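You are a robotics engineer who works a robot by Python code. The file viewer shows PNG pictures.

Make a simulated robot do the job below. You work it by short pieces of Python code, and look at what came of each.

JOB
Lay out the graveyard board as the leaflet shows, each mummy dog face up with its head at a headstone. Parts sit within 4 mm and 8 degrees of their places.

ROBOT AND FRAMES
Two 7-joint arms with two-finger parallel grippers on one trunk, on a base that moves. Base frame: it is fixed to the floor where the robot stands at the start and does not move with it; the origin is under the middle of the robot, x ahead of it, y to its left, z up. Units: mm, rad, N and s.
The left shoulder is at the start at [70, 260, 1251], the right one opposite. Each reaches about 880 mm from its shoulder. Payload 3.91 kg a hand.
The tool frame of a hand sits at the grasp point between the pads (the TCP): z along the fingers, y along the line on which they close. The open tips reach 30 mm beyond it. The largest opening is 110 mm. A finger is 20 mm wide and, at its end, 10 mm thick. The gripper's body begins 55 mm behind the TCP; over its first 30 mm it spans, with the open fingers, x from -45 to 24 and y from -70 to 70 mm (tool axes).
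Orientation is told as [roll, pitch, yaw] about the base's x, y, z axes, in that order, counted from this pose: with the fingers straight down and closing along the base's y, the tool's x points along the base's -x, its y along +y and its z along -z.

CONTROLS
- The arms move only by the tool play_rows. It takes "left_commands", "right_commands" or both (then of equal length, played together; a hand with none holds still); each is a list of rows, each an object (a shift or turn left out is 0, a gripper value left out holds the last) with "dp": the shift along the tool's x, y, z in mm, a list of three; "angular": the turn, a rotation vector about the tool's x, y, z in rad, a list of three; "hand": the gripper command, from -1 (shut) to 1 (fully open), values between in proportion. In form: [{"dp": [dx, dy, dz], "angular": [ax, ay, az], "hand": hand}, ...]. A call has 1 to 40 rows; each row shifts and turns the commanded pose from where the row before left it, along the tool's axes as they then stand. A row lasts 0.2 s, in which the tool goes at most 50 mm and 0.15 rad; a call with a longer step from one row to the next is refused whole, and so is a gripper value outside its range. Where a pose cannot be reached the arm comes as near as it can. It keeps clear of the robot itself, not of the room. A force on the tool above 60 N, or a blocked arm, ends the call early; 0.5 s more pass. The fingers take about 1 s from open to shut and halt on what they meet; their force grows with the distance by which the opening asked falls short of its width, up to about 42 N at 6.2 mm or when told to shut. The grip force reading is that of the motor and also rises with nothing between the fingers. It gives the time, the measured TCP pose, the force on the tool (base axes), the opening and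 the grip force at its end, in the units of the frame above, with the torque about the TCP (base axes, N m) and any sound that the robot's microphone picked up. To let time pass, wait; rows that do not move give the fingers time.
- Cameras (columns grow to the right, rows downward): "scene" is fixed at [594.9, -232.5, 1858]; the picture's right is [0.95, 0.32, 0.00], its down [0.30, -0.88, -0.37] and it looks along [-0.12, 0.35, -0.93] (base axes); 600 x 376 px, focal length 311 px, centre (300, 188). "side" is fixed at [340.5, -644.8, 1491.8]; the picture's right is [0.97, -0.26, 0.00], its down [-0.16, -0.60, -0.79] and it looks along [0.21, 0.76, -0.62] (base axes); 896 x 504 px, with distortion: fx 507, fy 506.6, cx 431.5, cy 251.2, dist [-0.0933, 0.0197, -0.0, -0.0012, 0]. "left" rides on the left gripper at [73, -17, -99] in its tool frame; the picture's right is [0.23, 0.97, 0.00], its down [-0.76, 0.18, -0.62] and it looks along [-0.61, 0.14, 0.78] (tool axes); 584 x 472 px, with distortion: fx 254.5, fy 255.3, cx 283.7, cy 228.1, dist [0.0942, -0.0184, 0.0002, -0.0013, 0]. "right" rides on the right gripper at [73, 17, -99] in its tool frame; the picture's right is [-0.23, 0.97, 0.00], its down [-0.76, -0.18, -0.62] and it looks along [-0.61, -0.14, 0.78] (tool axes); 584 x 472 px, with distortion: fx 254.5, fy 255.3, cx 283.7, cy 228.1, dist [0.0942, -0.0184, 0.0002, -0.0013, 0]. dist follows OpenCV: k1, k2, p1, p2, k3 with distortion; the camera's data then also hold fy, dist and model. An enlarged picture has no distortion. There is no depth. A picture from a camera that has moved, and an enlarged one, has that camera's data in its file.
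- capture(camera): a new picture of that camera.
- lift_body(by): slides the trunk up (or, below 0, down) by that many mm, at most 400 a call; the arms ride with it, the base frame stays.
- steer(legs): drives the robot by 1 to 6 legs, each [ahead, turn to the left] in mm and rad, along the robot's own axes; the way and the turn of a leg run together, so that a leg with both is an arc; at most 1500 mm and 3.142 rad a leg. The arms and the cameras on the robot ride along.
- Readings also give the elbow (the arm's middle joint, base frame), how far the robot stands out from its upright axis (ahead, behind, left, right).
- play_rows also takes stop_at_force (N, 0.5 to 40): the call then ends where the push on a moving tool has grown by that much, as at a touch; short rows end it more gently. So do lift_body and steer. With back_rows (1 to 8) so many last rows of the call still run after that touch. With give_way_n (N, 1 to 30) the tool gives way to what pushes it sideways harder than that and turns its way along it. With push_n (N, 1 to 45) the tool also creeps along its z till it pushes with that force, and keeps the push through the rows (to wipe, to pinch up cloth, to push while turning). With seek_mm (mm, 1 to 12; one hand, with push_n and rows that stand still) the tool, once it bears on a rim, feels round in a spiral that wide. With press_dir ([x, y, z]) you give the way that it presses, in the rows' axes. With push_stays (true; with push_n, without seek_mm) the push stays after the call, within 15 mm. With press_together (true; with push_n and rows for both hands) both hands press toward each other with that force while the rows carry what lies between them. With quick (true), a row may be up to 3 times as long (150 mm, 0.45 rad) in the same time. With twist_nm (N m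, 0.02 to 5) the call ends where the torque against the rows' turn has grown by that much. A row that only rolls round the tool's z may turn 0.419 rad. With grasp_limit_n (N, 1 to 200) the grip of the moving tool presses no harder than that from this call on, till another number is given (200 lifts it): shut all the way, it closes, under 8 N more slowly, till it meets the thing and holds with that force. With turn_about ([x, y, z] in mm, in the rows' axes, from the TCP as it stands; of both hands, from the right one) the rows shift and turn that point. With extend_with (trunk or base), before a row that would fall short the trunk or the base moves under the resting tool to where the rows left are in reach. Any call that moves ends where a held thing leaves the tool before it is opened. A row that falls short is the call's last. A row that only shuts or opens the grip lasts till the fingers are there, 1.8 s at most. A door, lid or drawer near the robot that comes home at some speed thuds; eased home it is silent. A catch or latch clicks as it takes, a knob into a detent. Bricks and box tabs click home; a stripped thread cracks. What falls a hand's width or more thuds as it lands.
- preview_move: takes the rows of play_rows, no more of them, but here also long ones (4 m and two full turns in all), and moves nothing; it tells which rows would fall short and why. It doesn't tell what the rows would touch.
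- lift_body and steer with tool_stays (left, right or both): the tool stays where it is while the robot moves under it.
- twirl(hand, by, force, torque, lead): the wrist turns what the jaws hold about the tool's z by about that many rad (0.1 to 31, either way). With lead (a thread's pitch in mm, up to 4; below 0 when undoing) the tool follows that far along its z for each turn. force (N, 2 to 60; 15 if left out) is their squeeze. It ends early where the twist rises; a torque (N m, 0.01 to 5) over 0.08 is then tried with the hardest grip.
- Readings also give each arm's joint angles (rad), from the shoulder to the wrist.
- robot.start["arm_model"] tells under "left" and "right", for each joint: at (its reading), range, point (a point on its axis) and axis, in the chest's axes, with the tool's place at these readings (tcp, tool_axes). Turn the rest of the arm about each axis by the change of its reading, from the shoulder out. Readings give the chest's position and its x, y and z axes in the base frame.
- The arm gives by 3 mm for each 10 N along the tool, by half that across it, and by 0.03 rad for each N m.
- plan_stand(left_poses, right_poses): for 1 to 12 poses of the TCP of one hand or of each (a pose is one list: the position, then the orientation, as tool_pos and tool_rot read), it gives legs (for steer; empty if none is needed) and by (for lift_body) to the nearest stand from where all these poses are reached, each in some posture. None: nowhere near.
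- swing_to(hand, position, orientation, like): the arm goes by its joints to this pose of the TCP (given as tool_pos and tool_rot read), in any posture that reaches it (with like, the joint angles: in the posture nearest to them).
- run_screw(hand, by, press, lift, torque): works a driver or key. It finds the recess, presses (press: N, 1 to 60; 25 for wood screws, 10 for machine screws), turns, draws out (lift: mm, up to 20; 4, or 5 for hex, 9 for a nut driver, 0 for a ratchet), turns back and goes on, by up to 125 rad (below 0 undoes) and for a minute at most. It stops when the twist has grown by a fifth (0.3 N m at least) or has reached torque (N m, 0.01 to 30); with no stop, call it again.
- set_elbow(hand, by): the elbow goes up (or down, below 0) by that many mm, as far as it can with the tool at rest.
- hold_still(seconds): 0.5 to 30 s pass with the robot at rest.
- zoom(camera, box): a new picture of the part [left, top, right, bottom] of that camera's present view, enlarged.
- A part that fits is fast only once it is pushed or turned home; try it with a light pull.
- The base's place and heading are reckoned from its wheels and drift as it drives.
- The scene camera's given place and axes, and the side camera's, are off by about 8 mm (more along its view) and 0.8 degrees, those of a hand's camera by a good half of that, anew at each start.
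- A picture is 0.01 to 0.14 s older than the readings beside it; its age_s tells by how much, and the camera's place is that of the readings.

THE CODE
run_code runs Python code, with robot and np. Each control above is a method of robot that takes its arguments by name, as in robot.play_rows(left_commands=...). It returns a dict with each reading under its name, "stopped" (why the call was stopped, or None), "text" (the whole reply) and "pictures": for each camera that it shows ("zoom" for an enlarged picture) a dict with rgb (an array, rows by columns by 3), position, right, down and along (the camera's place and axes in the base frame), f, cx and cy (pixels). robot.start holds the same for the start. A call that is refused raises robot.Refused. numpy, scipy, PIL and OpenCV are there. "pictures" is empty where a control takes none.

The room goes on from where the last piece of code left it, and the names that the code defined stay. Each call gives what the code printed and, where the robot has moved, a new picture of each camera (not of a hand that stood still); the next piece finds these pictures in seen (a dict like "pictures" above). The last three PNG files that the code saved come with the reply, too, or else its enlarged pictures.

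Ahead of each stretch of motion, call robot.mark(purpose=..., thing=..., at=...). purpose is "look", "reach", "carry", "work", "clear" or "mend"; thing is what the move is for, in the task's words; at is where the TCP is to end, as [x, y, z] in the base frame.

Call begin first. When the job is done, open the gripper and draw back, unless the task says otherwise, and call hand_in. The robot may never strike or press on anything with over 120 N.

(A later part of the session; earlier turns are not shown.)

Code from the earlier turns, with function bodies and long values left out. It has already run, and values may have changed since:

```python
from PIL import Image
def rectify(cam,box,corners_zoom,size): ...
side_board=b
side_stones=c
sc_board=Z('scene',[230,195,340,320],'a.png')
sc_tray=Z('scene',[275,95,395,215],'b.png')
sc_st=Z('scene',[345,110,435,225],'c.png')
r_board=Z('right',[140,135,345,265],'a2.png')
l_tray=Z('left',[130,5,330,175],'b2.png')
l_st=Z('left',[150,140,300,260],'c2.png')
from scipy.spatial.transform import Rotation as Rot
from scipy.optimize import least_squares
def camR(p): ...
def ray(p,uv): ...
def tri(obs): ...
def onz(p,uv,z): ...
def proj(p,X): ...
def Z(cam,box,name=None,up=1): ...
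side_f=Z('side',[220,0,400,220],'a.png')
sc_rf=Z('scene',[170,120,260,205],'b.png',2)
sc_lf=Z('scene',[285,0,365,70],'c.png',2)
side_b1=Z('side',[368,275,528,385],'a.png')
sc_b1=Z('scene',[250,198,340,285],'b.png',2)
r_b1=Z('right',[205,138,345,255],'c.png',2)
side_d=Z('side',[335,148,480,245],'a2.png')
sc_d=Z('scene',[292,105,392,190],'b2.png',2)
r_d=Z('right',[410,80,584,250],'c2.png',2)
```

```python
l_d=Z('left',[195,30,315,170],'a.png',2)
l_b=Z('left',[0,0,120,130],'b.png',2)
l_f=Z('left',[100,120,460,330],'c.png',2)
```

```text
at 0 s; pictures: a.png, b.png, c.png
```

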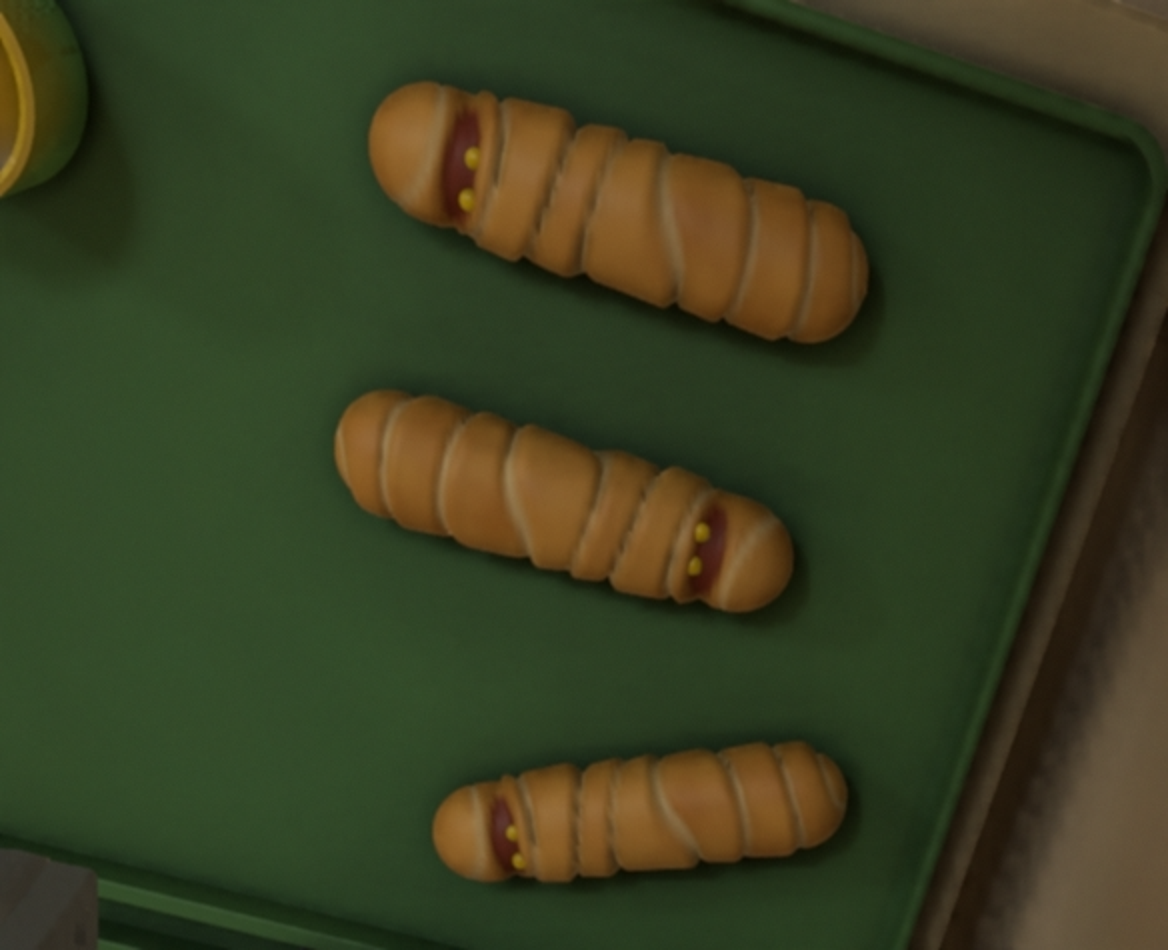

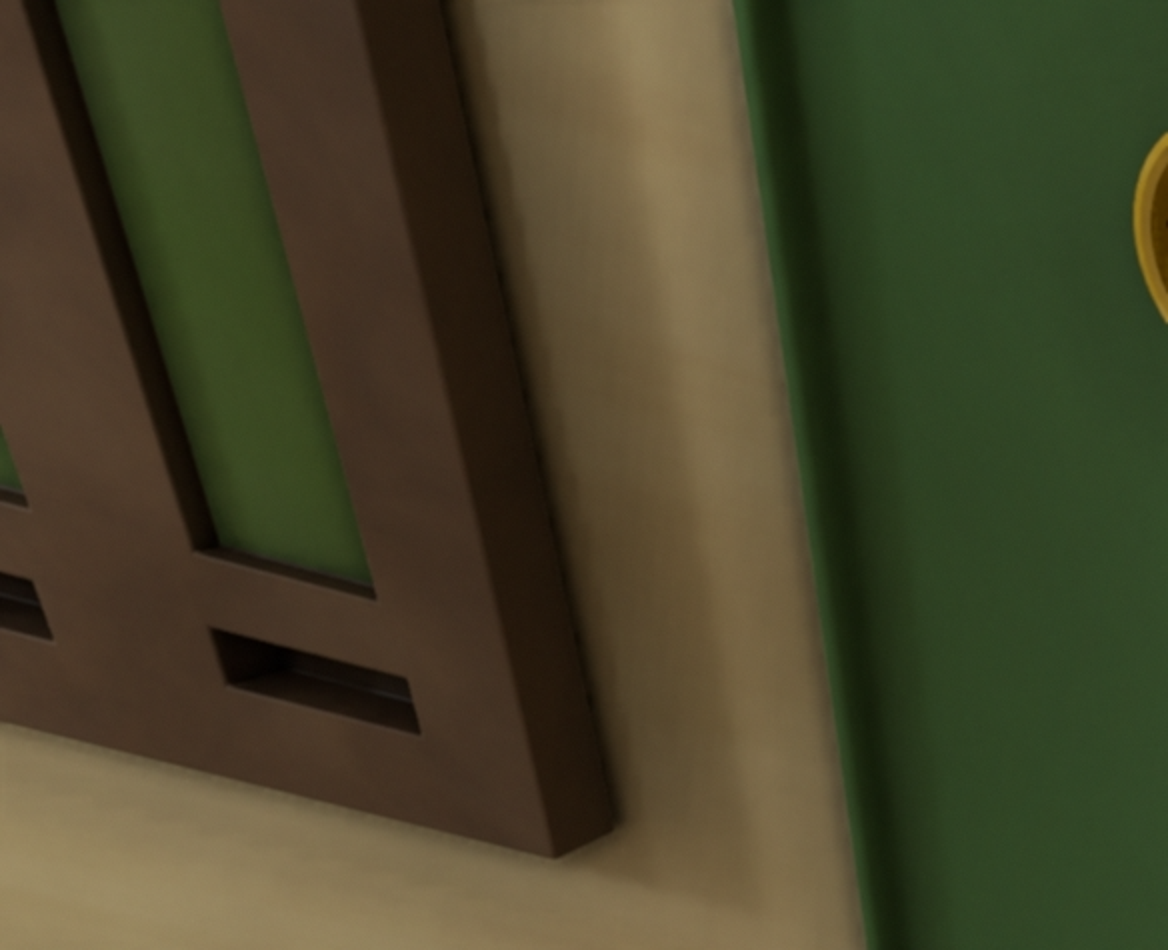

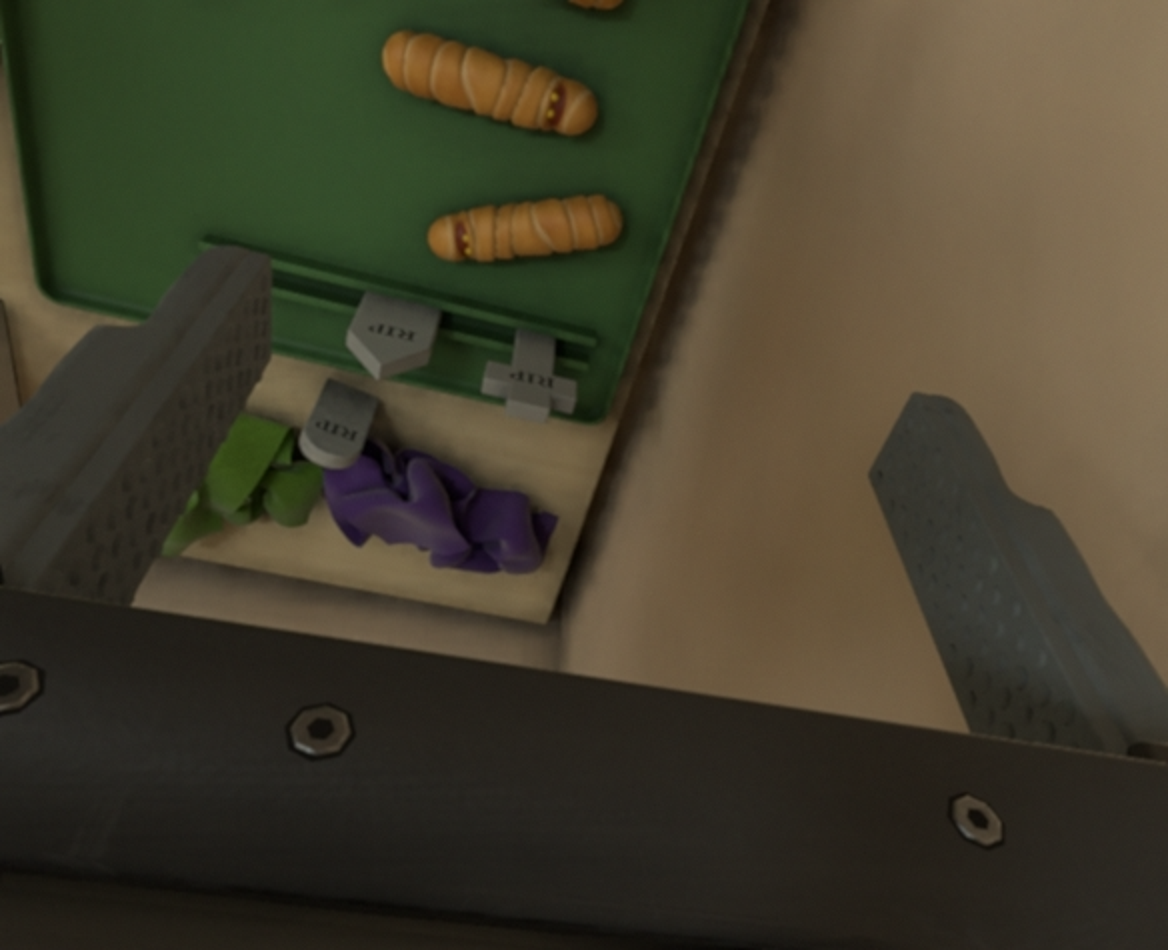

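```python
OBS=[]  # (pointname, pic, uv, sigma)
def add(p,d,s=1,sig=0.8):
    for k,uv in d.items(): OBS.append((k,p,((uv[0]+0.5)/s,(uv[1]+0.5)/s),sig))
# naming: a = (-x,+y), b = (+x,+y), c=(+x,-y), d=(-x,-y)
add(side_b1,{'Ba':(118,93),'Bb':(573,27),'Bg1a':(157,131),'Bg1b':(472,85),'Bg1c':(493,143),'Bg1d':(170,193),
 'Bg2a':(183,253),'Bg2b':(515,200),'Bg2c':(540,266),'Bg2d':(199,323),'Bg3a':(214,390),'Bg3b':(565,331),'Bg3c':(593,405),'Bg3d':(231,470),
 'Bs1a':(507,74),'Bs1b':(536,70),'Bs1c':(563,135),'Bs1d':(533,140),'Bs2a':(558,202),'Bs2b':(589,197),'Bs2c':(609,245),'Bs2d':(577,250),
 'Bs3a':(601,309),'Bs3b':(634,304),'Bs3c':(677,406),'Bs3d':(642,412)})
add(side_board,{'Bc':(651,401),'Bd':(308,470),'Tc':(648,422),'Td':(309,492)})
add(sc_b1,{'Ba':(449,31),'Bb':(911,195),'Bg1a':(454,99),'Bg1b':(764,209),'Bg1c':(734,295),'Bg1d':(420,181),
 'Bg2a':(388,255),'Bg2b':(705,373),'Bg2c':(673,463),'Bg2d':(352,343),'Bg3a':(320,421),'Bg3b':(644,543),'Bg3c':(610,638),'Bg3d':(281,513),
 'Bs1a':(805,219),'Bs1b':(836,229),'Bs1c':(803,326),'Bs1d':(772,315),'Bs2a':(741,400),'Bs2b':(773,411),'Bs2c':(750,477),'Bs2d':(719,465),
 'Bs3a':(690,542),'Bs3b':(722,553),'Bs3c':(677,685),'Bs3d':(644,673)},2)
add(sc_board,{'Bc':(340,366),'Bd':(162,296)})
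add(r_b1,{'Ba':(1029,91),'Ta':(1015,49),'Bb':(1082,804),'Bg1a':(911,169),'Bg1b':(965,664),'Bg1c':(820,684),'Bg1d':(738,198),
 'Bg2a':(589,223),'Bg2b':(692,702),'Bg2c':(551,723),'Bg2d':(422,251),'Bg3a':(277,276),'Bg3b':(426,741),'Bg3c':(289,760),'Bg3d':(115,304),
 'Bs1a':(980,714),'Bs1b':(984,751),'Bs1c':(827,773),'Bs1d':(821,736),'Bs2a':(685,755),'Bs2b':(693,792),'Bs2c':(592,806),'Bs2d':(583,769),
 'Bs3a':(469,786),'Bs3b':(480,822),'Bs3c':(295,847),'Bs3d':(282,812)},2)
add(r_board,{'Bc':(146,398),'Bd':(22,181),'Td':(36,164)})
add(l_b,{'Bb':(555,857),'Tb':(614,828),'Bg1b':(377,599),'Bg1c':(193,549),'Bs1a':(408,678),'Bs1b':(421,735),'Bs1c':(226,684),'Bs1d':(208,626),'Bs2b':(54,641),'Bs2a':(33,581),'Bg2b':(29,507)},2)
add(side_d,{'e1a':(209,328),'e1b':(228,326),'e3a':(532,247),'e3b':(547,242),'e2a':(327,234),'Yc':(277,437),'Ttab1':(45,210)})
add(sc_d,{'e1a':(294,256),'e1b':(313,262),'e2a':(487,170),'e2b':(506,176),'e3a':(668,297),'e3b':(688,297),'Yc':(237,473)},2)
add(r_d,{'e1a':(875,209),'e1b':(863,241),'e2a':(1053,391),'e2b':(1041,419),'e3a':(814,674),'e3b':(817,691),'Yc':(445,363)},2)
add(l_d,{'e1a':(472,157),'e1b':(466,200),'e2a':(702,531),'e2b':(695,567),'e3a':(512,832),'e3b':(519,861)},2)
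add(l_tray,{'Yc':(87,96)})
add(l_f,{'Ttab2':(549,622)},2,1.5); add(side_stones,{'Ttab2':(674,95)},1,1.5); add(sc_st,{'Ttab2':(481,104)},1,1.5)
add(sc_tray,{'Ttab1':(210,14)},1,1.5)
FIX={}
Lp=np.array([457.1,443.2,1233.3]); Rp=np.array([316.5,16.9,1153.7])
FIX['Lf']=(Lp+[0,-60,-30],3); FIX['Rf']=(Rp+[0,-60,-30],3)
add(side_f,{'Lf':(547,113),'Rf':(426,464)},1,1.5)
add(sc_lf,{'Lf':(526,625)},2,2); add(sc_rf,{'Rf':(601,633)},2,3)
COR={c:np.zeros(6) for c in ['scene','side','left','right']}
def cor(p,x=None):
    x=COR[p['cam']] if x is None else x
    R=camR(p); R2=R@Rot.from_rotvec(x[3:]).as_matrix()
    q={k:v for k,v in p.items()}
    q['position']=np.array(p['position'])+R@x[:3]; q['right'],q['down'],q['along']=R2.T
    return q
PTS={}
def BA(verbose=True):
    names=sorted({o[0] for o in OBS}); cams=list(COR)
    X0=[]
    for n in names:
        ob=[(cor(p),uv) for k,p,uv,s in OBS if k==n]
        X0.append(PTS[n] if n in PTS else FIX[n][0] if n in FIX else tri(ob)[0])
    idx={n:i for i,n in enumerate(names)}
    # per-stand pose noise for hand cams
    st=sorted({(p['cam'],)+tuple(np.round(p['position'],0)) for k,p,uv,s in OBS if p['cam'] in('left','right')})
    sid=np.array([st.index((p['cam'],)+tuple(np.round(p['position'],0))) if p['cam'] in('left','right') else len(st) for k,p,uv,s in OBS])
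    Rs=np.array([camR(p) for k,p,uv,s in OBS]); Ps=np.array([p['position'] for k,p,uv,s in OBS]); ci=np.array([cams.index(p['cam']) for k,p,uv,s in OBS]); pi=np.array([idx[k] for k,p,uv,s in OBS])
    xy=[]
    for k,p,uv,s in OBS:
        d=camR(p).T@ray(p,uv)[1]; xy.append(d[:2]/d[2])
    xy=np.array(xy); w=np.array([p['f']/s for k,p,uv,s in OBS])
    nb=[idx[n] for n in names if n[0]=='B']; nt=[idx[n] for n in names if n[0]=='T']
    ns=len(st)
    def unpack(x): return x[:24].reshape(4,6),x[24:26],x[26:26+6*ns].reshape(-1,6),x[26+6*ns:].reshape(-1,3)
    def rep(x):
        C,zz,S,X=unpack(x); S=np.vstack([S,np.zeros(6)])
        c=np.einsum('nij,ni->nj',Rs,X[pi]-Ps-S[sid,:3])-C[ci,:3]
        c=Rot.from_rotvec(C[ci,3:]+S[sid,3:]).inv().apply(c)
        return (c[:,:2]/c[:,2:]-xy)*w[:,None]
    def f(x):
        C,zz,S,X=unpack(x)
        r=[rep(x).ravel()]
        for i,c in enumerate(cams):
            k=1 if c in('scene','side') else 0.55
            r.append(C[i]/(np.array([5,5,9,.009,.009,.009])*k))
        r.append((S/np.array([.6,.6,.6,.001,.001,.001])).ravel())
        r.append((X[nb,2]-zz[0])/0.1); r.append((X[nt,2]-zz[1])/0.5)
        for n,(P,s) in FIX.items():
            if n in idx: r.append((X[idx[n]]-P)/s)
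        return np.concatenate(r)
    x0=np.r_[np.concatenate([COR[c] for c in cams]),825,803,np.zeros(6*ns),np.ravel(X0)]
    s=least_squares(f,x0,x_scale='jac',loss='soft_l1',f_scale=2.5)
    C,zz,S,X=unpack(s.x)
    for i,c in enumerate(cams): COR[c]=C[i].copy()
    for n in names: PTS[n]=X[idx[n]].copy()
    e=np.linalg.norm(rep(s.x),axis=1)
    sd=np.sqrt(np.diag(np.linalg.pinv(s.jac.T@s.jac)))
    print('rms',np.sqrt((e**2).mean()),'z',zz,sd[24:26], 'sd Bs1a',unpack(sd)[3][idx['Bs1a']])
    for i,c in enumerate(cams): print(c,COR[c][:3],np.degrees(COR[c][3:]),unpack(sd)[0][i,:3])
    print('stands',S[:,:3])
    for o,ee in zip(OBS,e):
        if ee>2.5: print('  out',o[0],o[1]['cam'],round(ee,1))
    if verbose:
        for n in names: print(n,np.round(PTS[n],1))
    return zz
zz=BA()
```

```text
rms 0.7639008573643482 z [827.817 803.798] [2.831 3.038] sd Bs1a [2.1   1.943 2.832]
scene [  3.257   6.659 -10.625] [-0.232  0.723  0.65 ] [3.194 3.145 4.483]
side [-3.31   2.347  8.848] [ 0.512  0.168 -0.292] [2.727 2.389 4.71 ]
left [ 0.334 -0.618 -3.268] [ 0.008 -0.226 -0.104] [2.207 2.116 2.287]
right [ 0.161 -1.044  5.038] [-0.142  0.052 -0.423] [1.836 1.838 2.031]
stands [[-0.054  0.004  0.018]
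 [ 0.006  0.007 -0.084]]
  out Bc side 2.5
  out Bc scene 2.6
  out Yc side 2.5
Ba [425.3  72.8 827.8]
Bb [623.1  64.5 827.8]
Bc [ 609.1 -262.1  827.8]
Bd [ 411.7 -254.   827.8]
Bg1a [436.8  46.4 827.8]
Bg1b [569.9  40.6 827.8]
Bg1c [567.9   4.  827.8]
Bg1d [435.1   9.7 827.8]
Bg2a [433.6 -23.  827.8]
Bg2b [566.8 -28.7 827.8]
Bg2c [565.1 -65.4 827.8]
Bg2d [432.1 -59.9 827.8]
Bg3a [430.9 -92.6 827.8]
Bg3b [563.9 -98.5 827.8]
Bg3c [ 562.2 -134.9  827.8]
Bg3d [ 429.2 -129.7  827.8]
Bs1a [586.3  42.4 827.8]
Bs1b [599.   41.7 827.8]
Bs1c [597.2   0.8 827.9]
Bs1d [584.5   1.3 827.8]
Bs2a [583.1 -34.2 827.8]
Bs2b [596.  -34.8 827.8]
Bs2c [594.7 -61.7 827.8]
Bs2d [581.8 -61.  827.8]
Bs3a [580.6 -91.9 827.8]
Bs3b [593.5 -92.6 827.8]
Bs3c [ 591.4 -143.3  827.8]
Bs3d [ 578.3 -142.6  827.8]
Lf [ 457.2  382.7 1204.8]
Rf [ 316.9  -41.4 1124.9]
Ta [425.7  73.1 803.8]
Tb [622.9  64.3 803.8]
Tc [ 610.9 -261.9  803.8]
Td [ 411.7 -253.7  804. ]
Ttab1 [385.2 536.6 803.8]
Ttab2 [963.4 514.1 803.6]
Yc [454.7 249.4 849.2]
e1a [443.9 365.3 831.7]
e1b [452.6 365.  831.6]
e2a [511.3 432.8 831.5]
e2b [520.3 432.8 831.8]
e3a [602.8 395.9 831.7]
e3b [611.  399.1 831.3]
at 0 s; pictures: none, as the robot has not moved
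```

```python
side_s=Z('side',[425,148,515,222],'a.png',2)
sc_s=Z('scene',[350,112,410,178],'b.png',2)
l_s=Z('left',[190,158,290,232],'c.png',2)
```

```text
at 0 s; pictures: a.png, b.png, c.png
```

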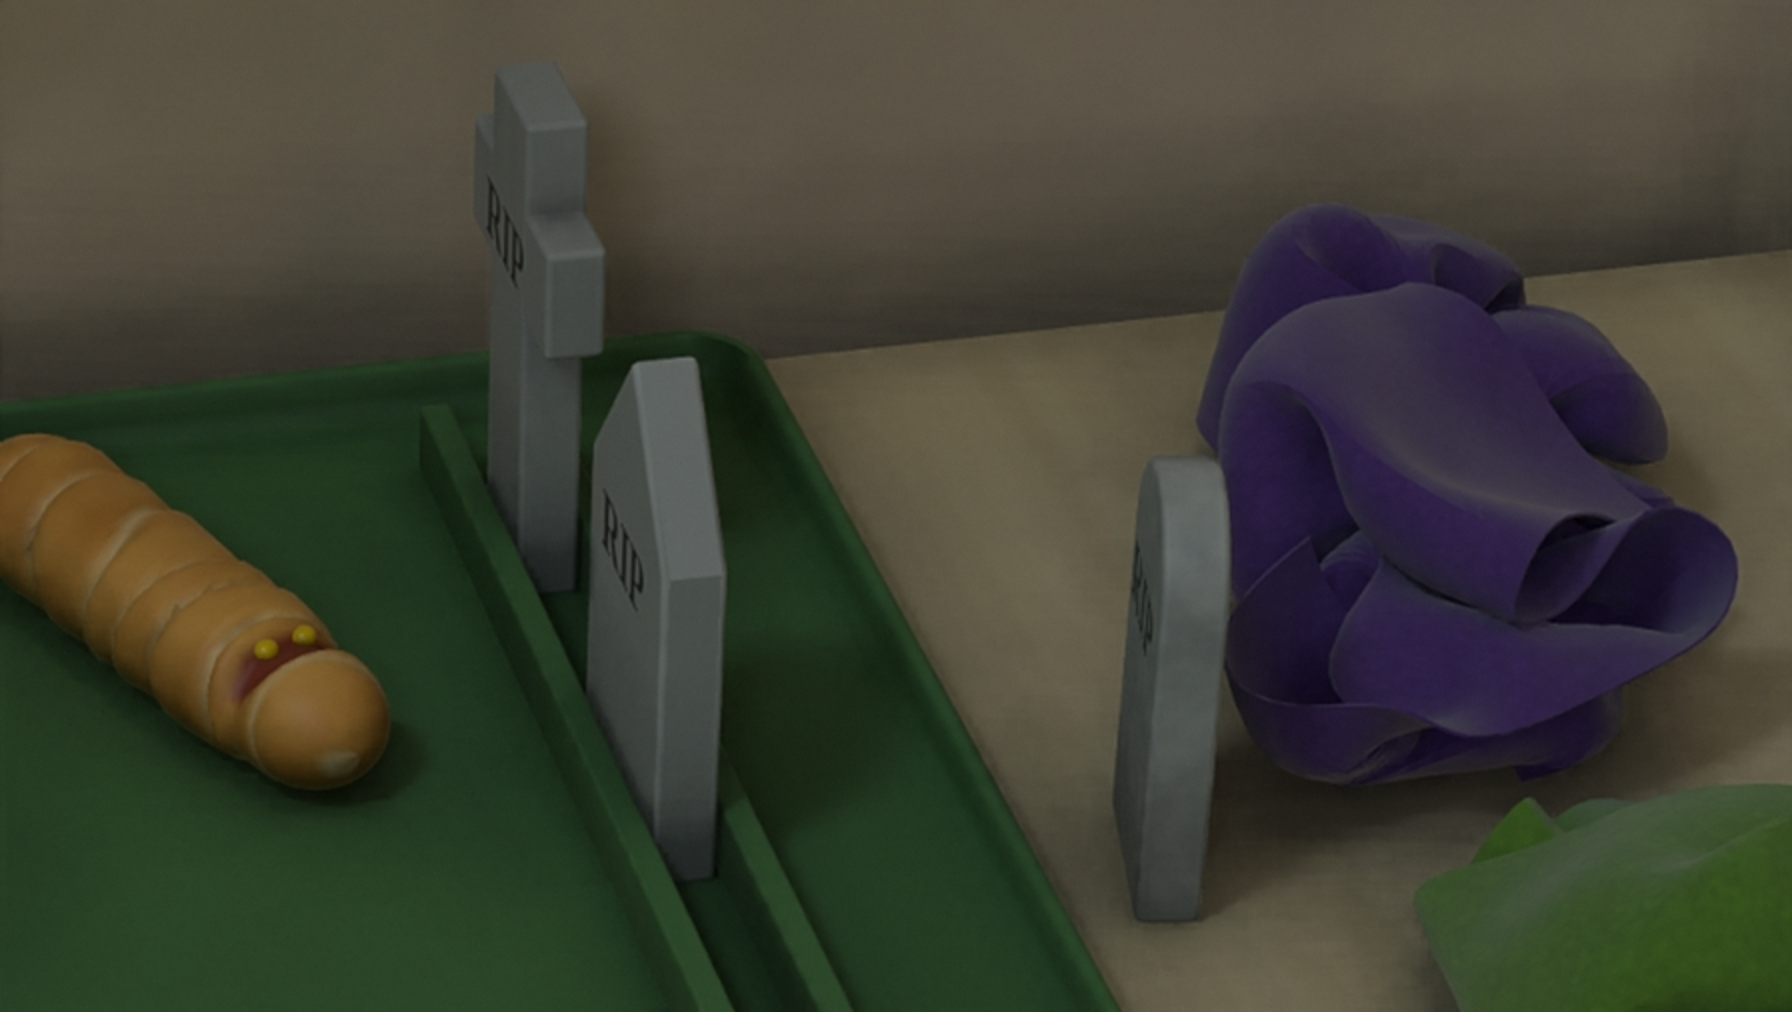

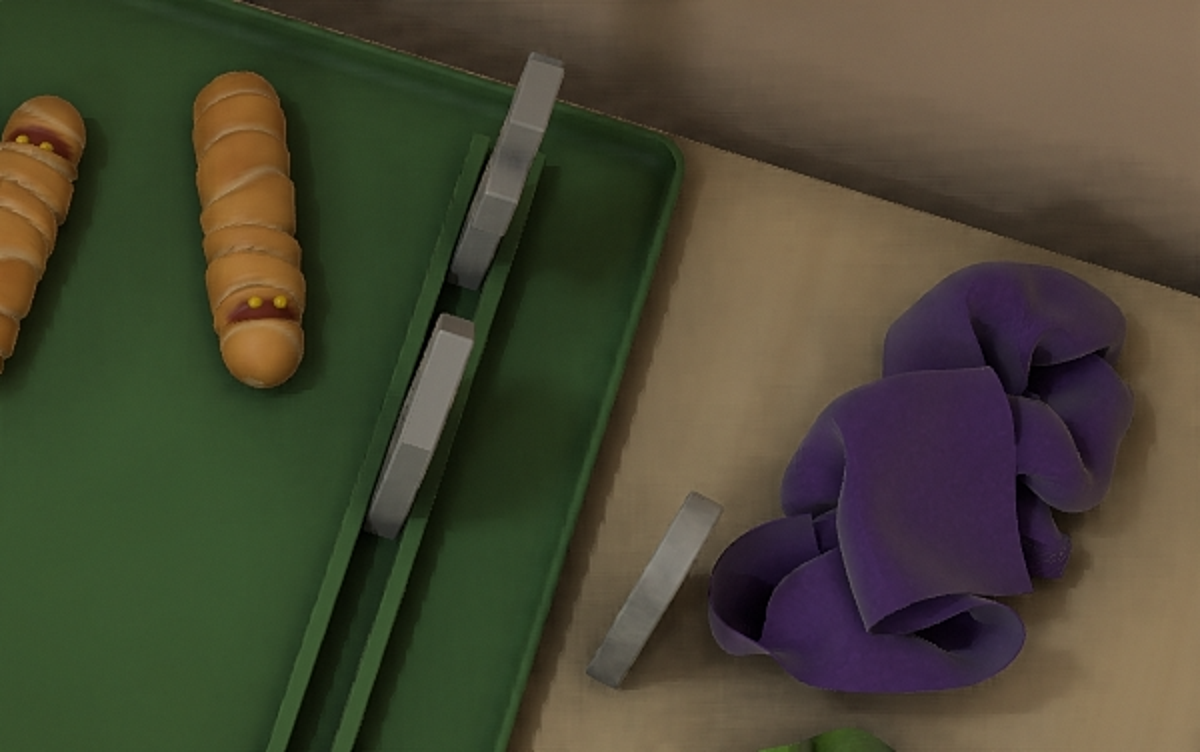

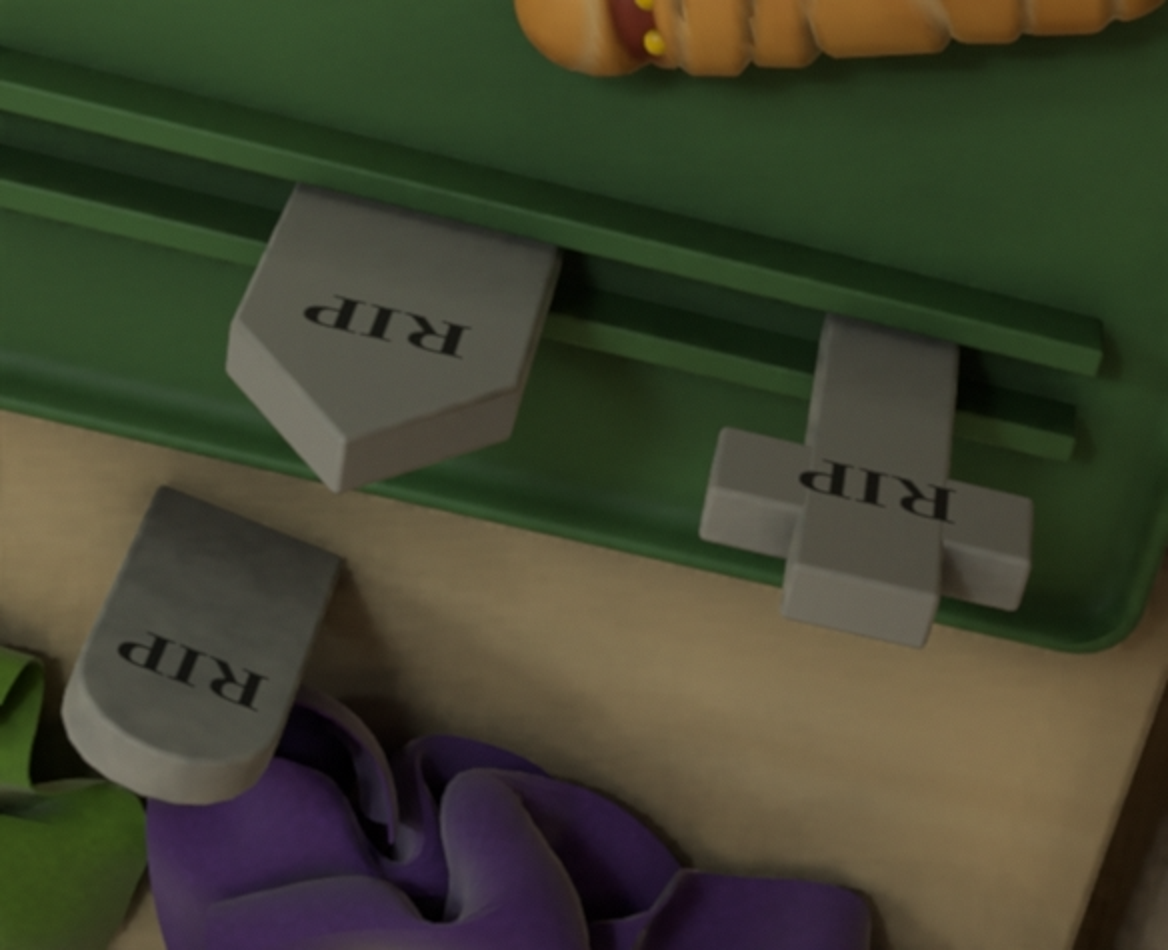

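```python
def T(*a):
    X,e=tri([(cor(p),((uv[0]+.5)/s,(uv[1]+.5)/s)) for p,uv,s in a]); return np.round(X,1),e
def O(p,uv,s,z): return np.round(onz(cor(p),((uv[0]+.5)/s,(uv[1]+.5)/s),z),1)
S_,C_,L_=side_s,sc_s,l_s
print('cross top d',T((S_,(526,126),2),(C_,(509,121),2),(L_,(787,562),2)))
print('cross top c',T((S_,(586,121),2),(C_,(543,131),2),(L_,(781,617),2)))
print('cross top a',T((S_,(495,68),2),(C_,(530,58),2),(L_,(937,592),2)))
print('cross top b',T((S_,(554,62),2),(C_,(564,68),2),(L_,(924,648),2)))
print('cross arm d',T((S_,(546,258),2),(C_,(481,194),2),(L_,(708,488),2)))
print('cross arm c',T((S_,(604,252),2),(C_,(514,204),2),(L_,(699,538),2)))
print('cross foot c',T((S_,(576,590),2),(C_,(476,291),2)))
print('pt top -x',T((S_,(636,363),2),(C_,(438,328),2),(L_,(346,439),2)))
print('pt top +x',T((S_,(697,358),2),(C_,(473,339),2),(L_,(338,493),2)))
print('pt sh d',T((S_,(666,580),2),(C_,(399,441),2),(L_,(233,321),2)))
print('pt sh c',T((S_,(725,574),2),(C_,(432,451),2),(L_,(226,371),2)))
print('pt sh a',T((S_,(594,440),2),(L_,(519,388),2)))
print('pt foot c',T((S_,(715,877),2),(C_,(394,540),2)))
print('rd foot d',T((S_,(1136,921),2),(C_,(585,673),2),(L_,(162,485),2)))
print('rd foot c',T((S_,(1199,920),2),(C_,(616,689),2)))
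print('rd foot a',T((S_,(1113,808),2),(L_,(343,557),2)),O(L_,(343,557),2,803.8))
print('purple',T((S_,(1517,622),2),(C_,(868,630),2)),T((S_,(1310,540),2),(C_,(812,516),2)))
sd_lf=Z('side',[510,140,780,430]); sc_lf2=Z('scene',[315,205,445,376])
print('leaflet TL',T((sd_lf,(374,27),1),(sc_lf2,(418,26),1)))
print('leaflet BL',T((sd_lf,(220,227),1),(sc_lf2,(256,39),1)))
print('leaflet BR',O(sc_lf2,(175,317),1,806))
side_r=Z('side',[500,195,580,262],'a.png')
sc_r=Z('scene',[365,170,435,232],'b.png',2)
side_w=Z('side',[330,330,896,504],'c.png')
```

```text
cross top d (array([662.6, 437.7, 907.8]), [0.2, 0.5, 0.4])
cross top c (array([674. , 438.3, 907. ]), [0.1, 0.2, 0.1])
cross top a (array([663.8, 463.6, 906.5]), [0.1, 0.5, 0.6])
cross top b (array([675.2, 463.5, 906.5]), [0.1, 0.3, 0.2])
cross arm d (array([662.1, 422. , 889.3]), [0.2, 0.3, 0.5])
cross arm c (array([673., 422., 889.]), [0.1, 0.4, 0.3])
cross foot c (array([674.3, 438.3, 808.4]), [0.2, 0.2])
pt top -x (array([660. , 362.4, 900.3]), [0.5, 0.5, 0.1])
pt top +x (array([671.1, 362. , 900.1]), [0.4, 0.5, 0.2])
pt sh d (array([659.2, 337.3, 871.3]), [0.0, 0.2, 0.1])
pt sh c (array([669.8, 336.8, 871.3]), [0.0, 0.2, 0.2])
pt sh a (array([661.1, 386.8, 871.4]), [0.1, 0.1])
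pt foot c (array([670.2, 337. , 808.4]), [0.2, 0.2])
rd foot d (array([741.9, 312. , 803.1]), [0.2, 0.1, 0.1])
rd foot c (array([753. , 309.8, 802.7]), [0.0, 0.0])
rd foot a (array([751.3, 349.4, 802.3]), [0.4, 0.4]) [750.8 349.6 803.8]
purple (array([820.5, 336.2, 839. ]), [0.4, 0.4]) (array([794.6, 370.6, 840.1]), [0.3, 0.3])
leaflet TL (array([ 877.5,   89.5, 1064.9]), [0.0, 0.0])
leaflet BL (array([725. ,  93.9, 805.5]), [1.7, 1.7])
leaflet BR [ 711.7 -325.3  806. ]
at 0 s; pictures: a.png, b.png, c.png
```

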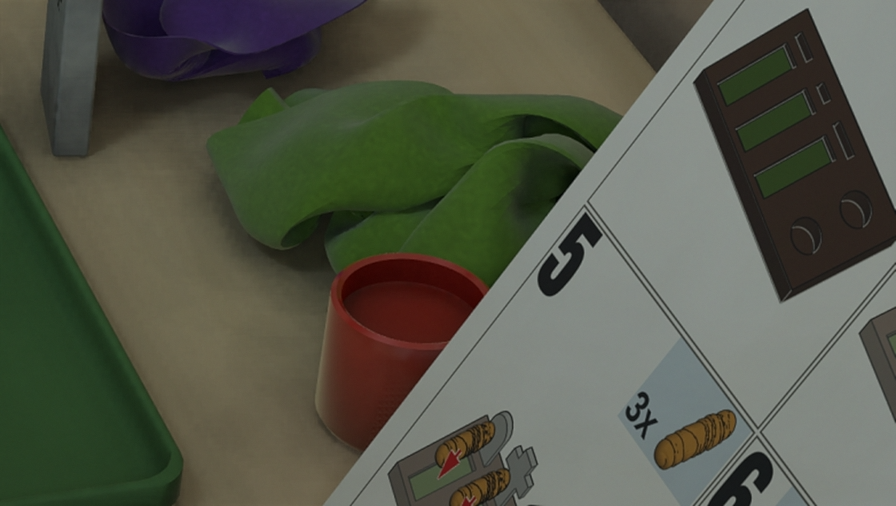

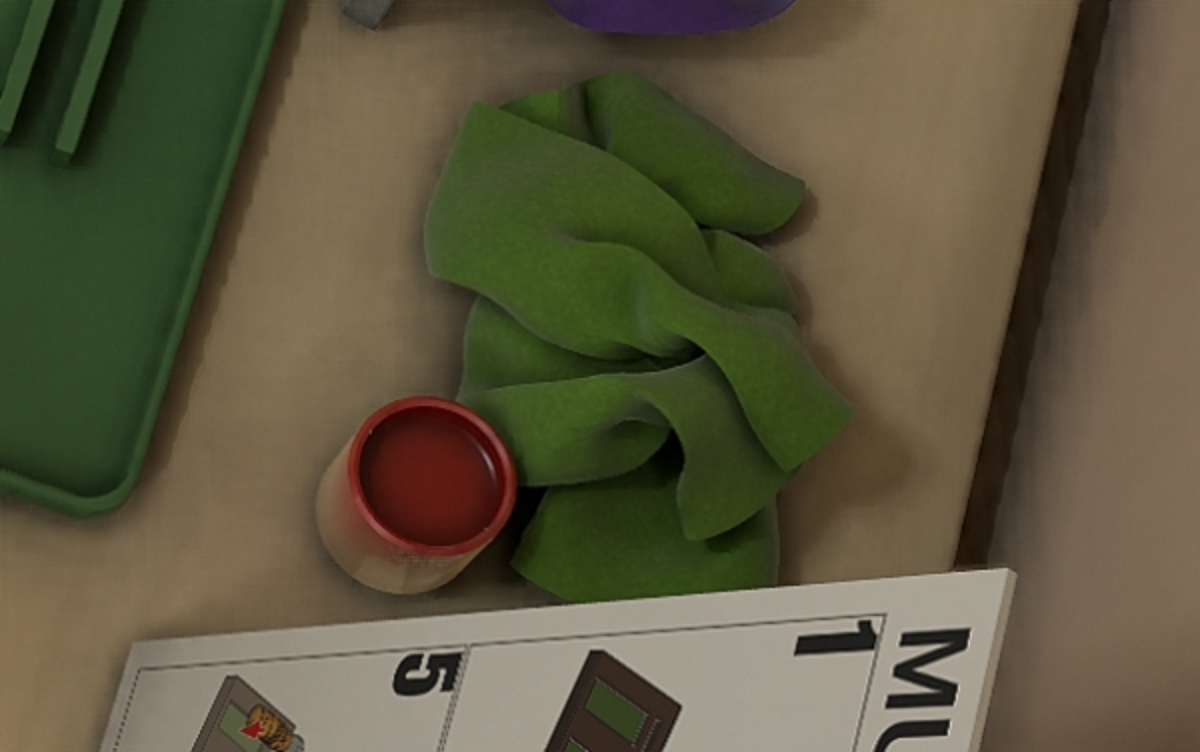

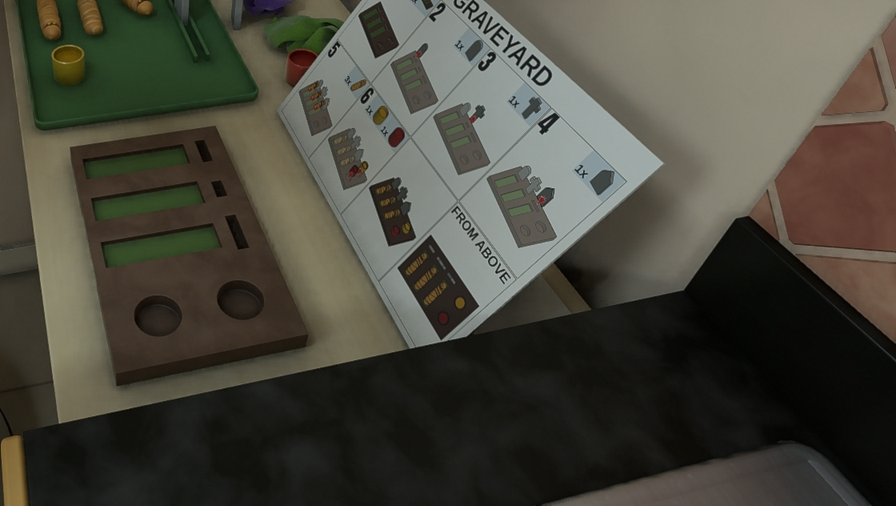

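```python
print('baseboard',O(sc_rf,(796,285),2,0),O(sc_rf,(1146,406),2,0))
print('base rim',[O(sc_rf,(870,652),2,z) for z in (100,200,300)])
print('table NR',O(sc_board,(90,339),1,803.8))
def circ(obs,x0,fixz=None):
    def f(x):
        z=x[2] if fixz is None else fixz
        return [np.linalg.norm(onz(cor(p),((uv[0]+.5)/s,(uv[1]+.5)/s),z)[:2]-x[:2])-x[3] for p,uvs,s in obs for uv in uvs]
    r=least_squares(f,x0); return np.round(r.x,1),np.round(np.abs(r.fun).max(),2)
print('red',circ([(sc_r,[(425,396),(517,480),(440,556),(348,470),(370,417),(492,537)],2),(side_r,[(400,253),(330,293),(420,348),(470,272),(360,334)],1)],[780,160,845,22]))
print('yel',circ([(sc_d,[(238,421),(296,475),(236,526),(178,474)],2),(side_d,[(277,405),(334,436),(277,471),(219,440)],1),(r_d,[(475,279),(538,333),(413,448),(351,395)],2)],[455,250,849,22]))
side_h=Z('side',[405,370,525,435],'a.png'); sc_h=Z('scene',[240,262,310,315],'b.png',2)
for nm,h,f_ in [('dog1',[(sc_d,(292,293),2),(l_d,(430,150),2),(side_d,(221,360),1)],[(sc_d,(363,121),2),(l_d,(806,272),2),(side_d,(198,255),1)]),
 ('dog2',[(sc_d,(507,166),2),(l_d,(738,553),2),(side_d,(336,240),1)],[(sc_d,(439,338),2),(l_d,(393,453),2),(side_d,(369,342),1)]),
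 ('dog3',[(sc_d,(674,331),2),(l_d,(482,833),2),(side_d,(551,274),1)],[(sc_d,(656,150),2),(l_d,(797,795),2),(side_d,(446,194),1)])]:
    H,e1=T(*h);F,e2=T(*f_); print(nm,H,e1,F,e2,(H+F)/2,np.degrees(np.arctan2(*(H-F)[1::-1])),np.linalg.norm(H-F))
print('green',T((sc_r,(477,102),2),(side_r,(207,141),1)))
print('counter corner',T((sc_board,(22,343),1),(side_w,(22,435),1)))
```

```text
baseboard [-89.9 570.    0. ] [196.9 556.8   0. ]
base rim [array([101.3, 280.5, 100. ]), array([129.6, 251. , 200. ]), array([157.9, 221.4, 300. ])]
table NR [ 351.5 -317.7  803.8]
red (array([792.6, 157.9, 843.8,  23.8]), np.float64(0.71))
yel (array([455.2, 249.4, 849. ,  24. ]), np.float64(0.6))
dog1 [446.6 354.1 820.6] [0.5, 0.3, 0.4] [450.6 446.3 821.4] [0.7, 0.4, 0.4] [448.6 400.2 821. ] -92.48415936280271 92.29019449540671
dog2 [517.6 443.9 820.9] [1.1, 0.6, 0.7] [514.1 352.1 820.7] [0.1, 0.3, 0.3] [515.85 398.   820.8 ] 87.81657793407949 91.86691461021205
dog3 [609.8 387.  821. ] [0.1, 0.0, 0.1] [578.7 473.9 820. ] [0.5, 0.4, 0.2] [594.25 430.45 820.5 ] -70.30859399153026 92.3028710279371
green (array([785.3, 289.6, 815.7]), [0.7, 0.7])
counter corner (array([ 318. , -333.8,  909.2]), [1.7, 1.7])
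at 0 s; pictures: a.png, b.png
```

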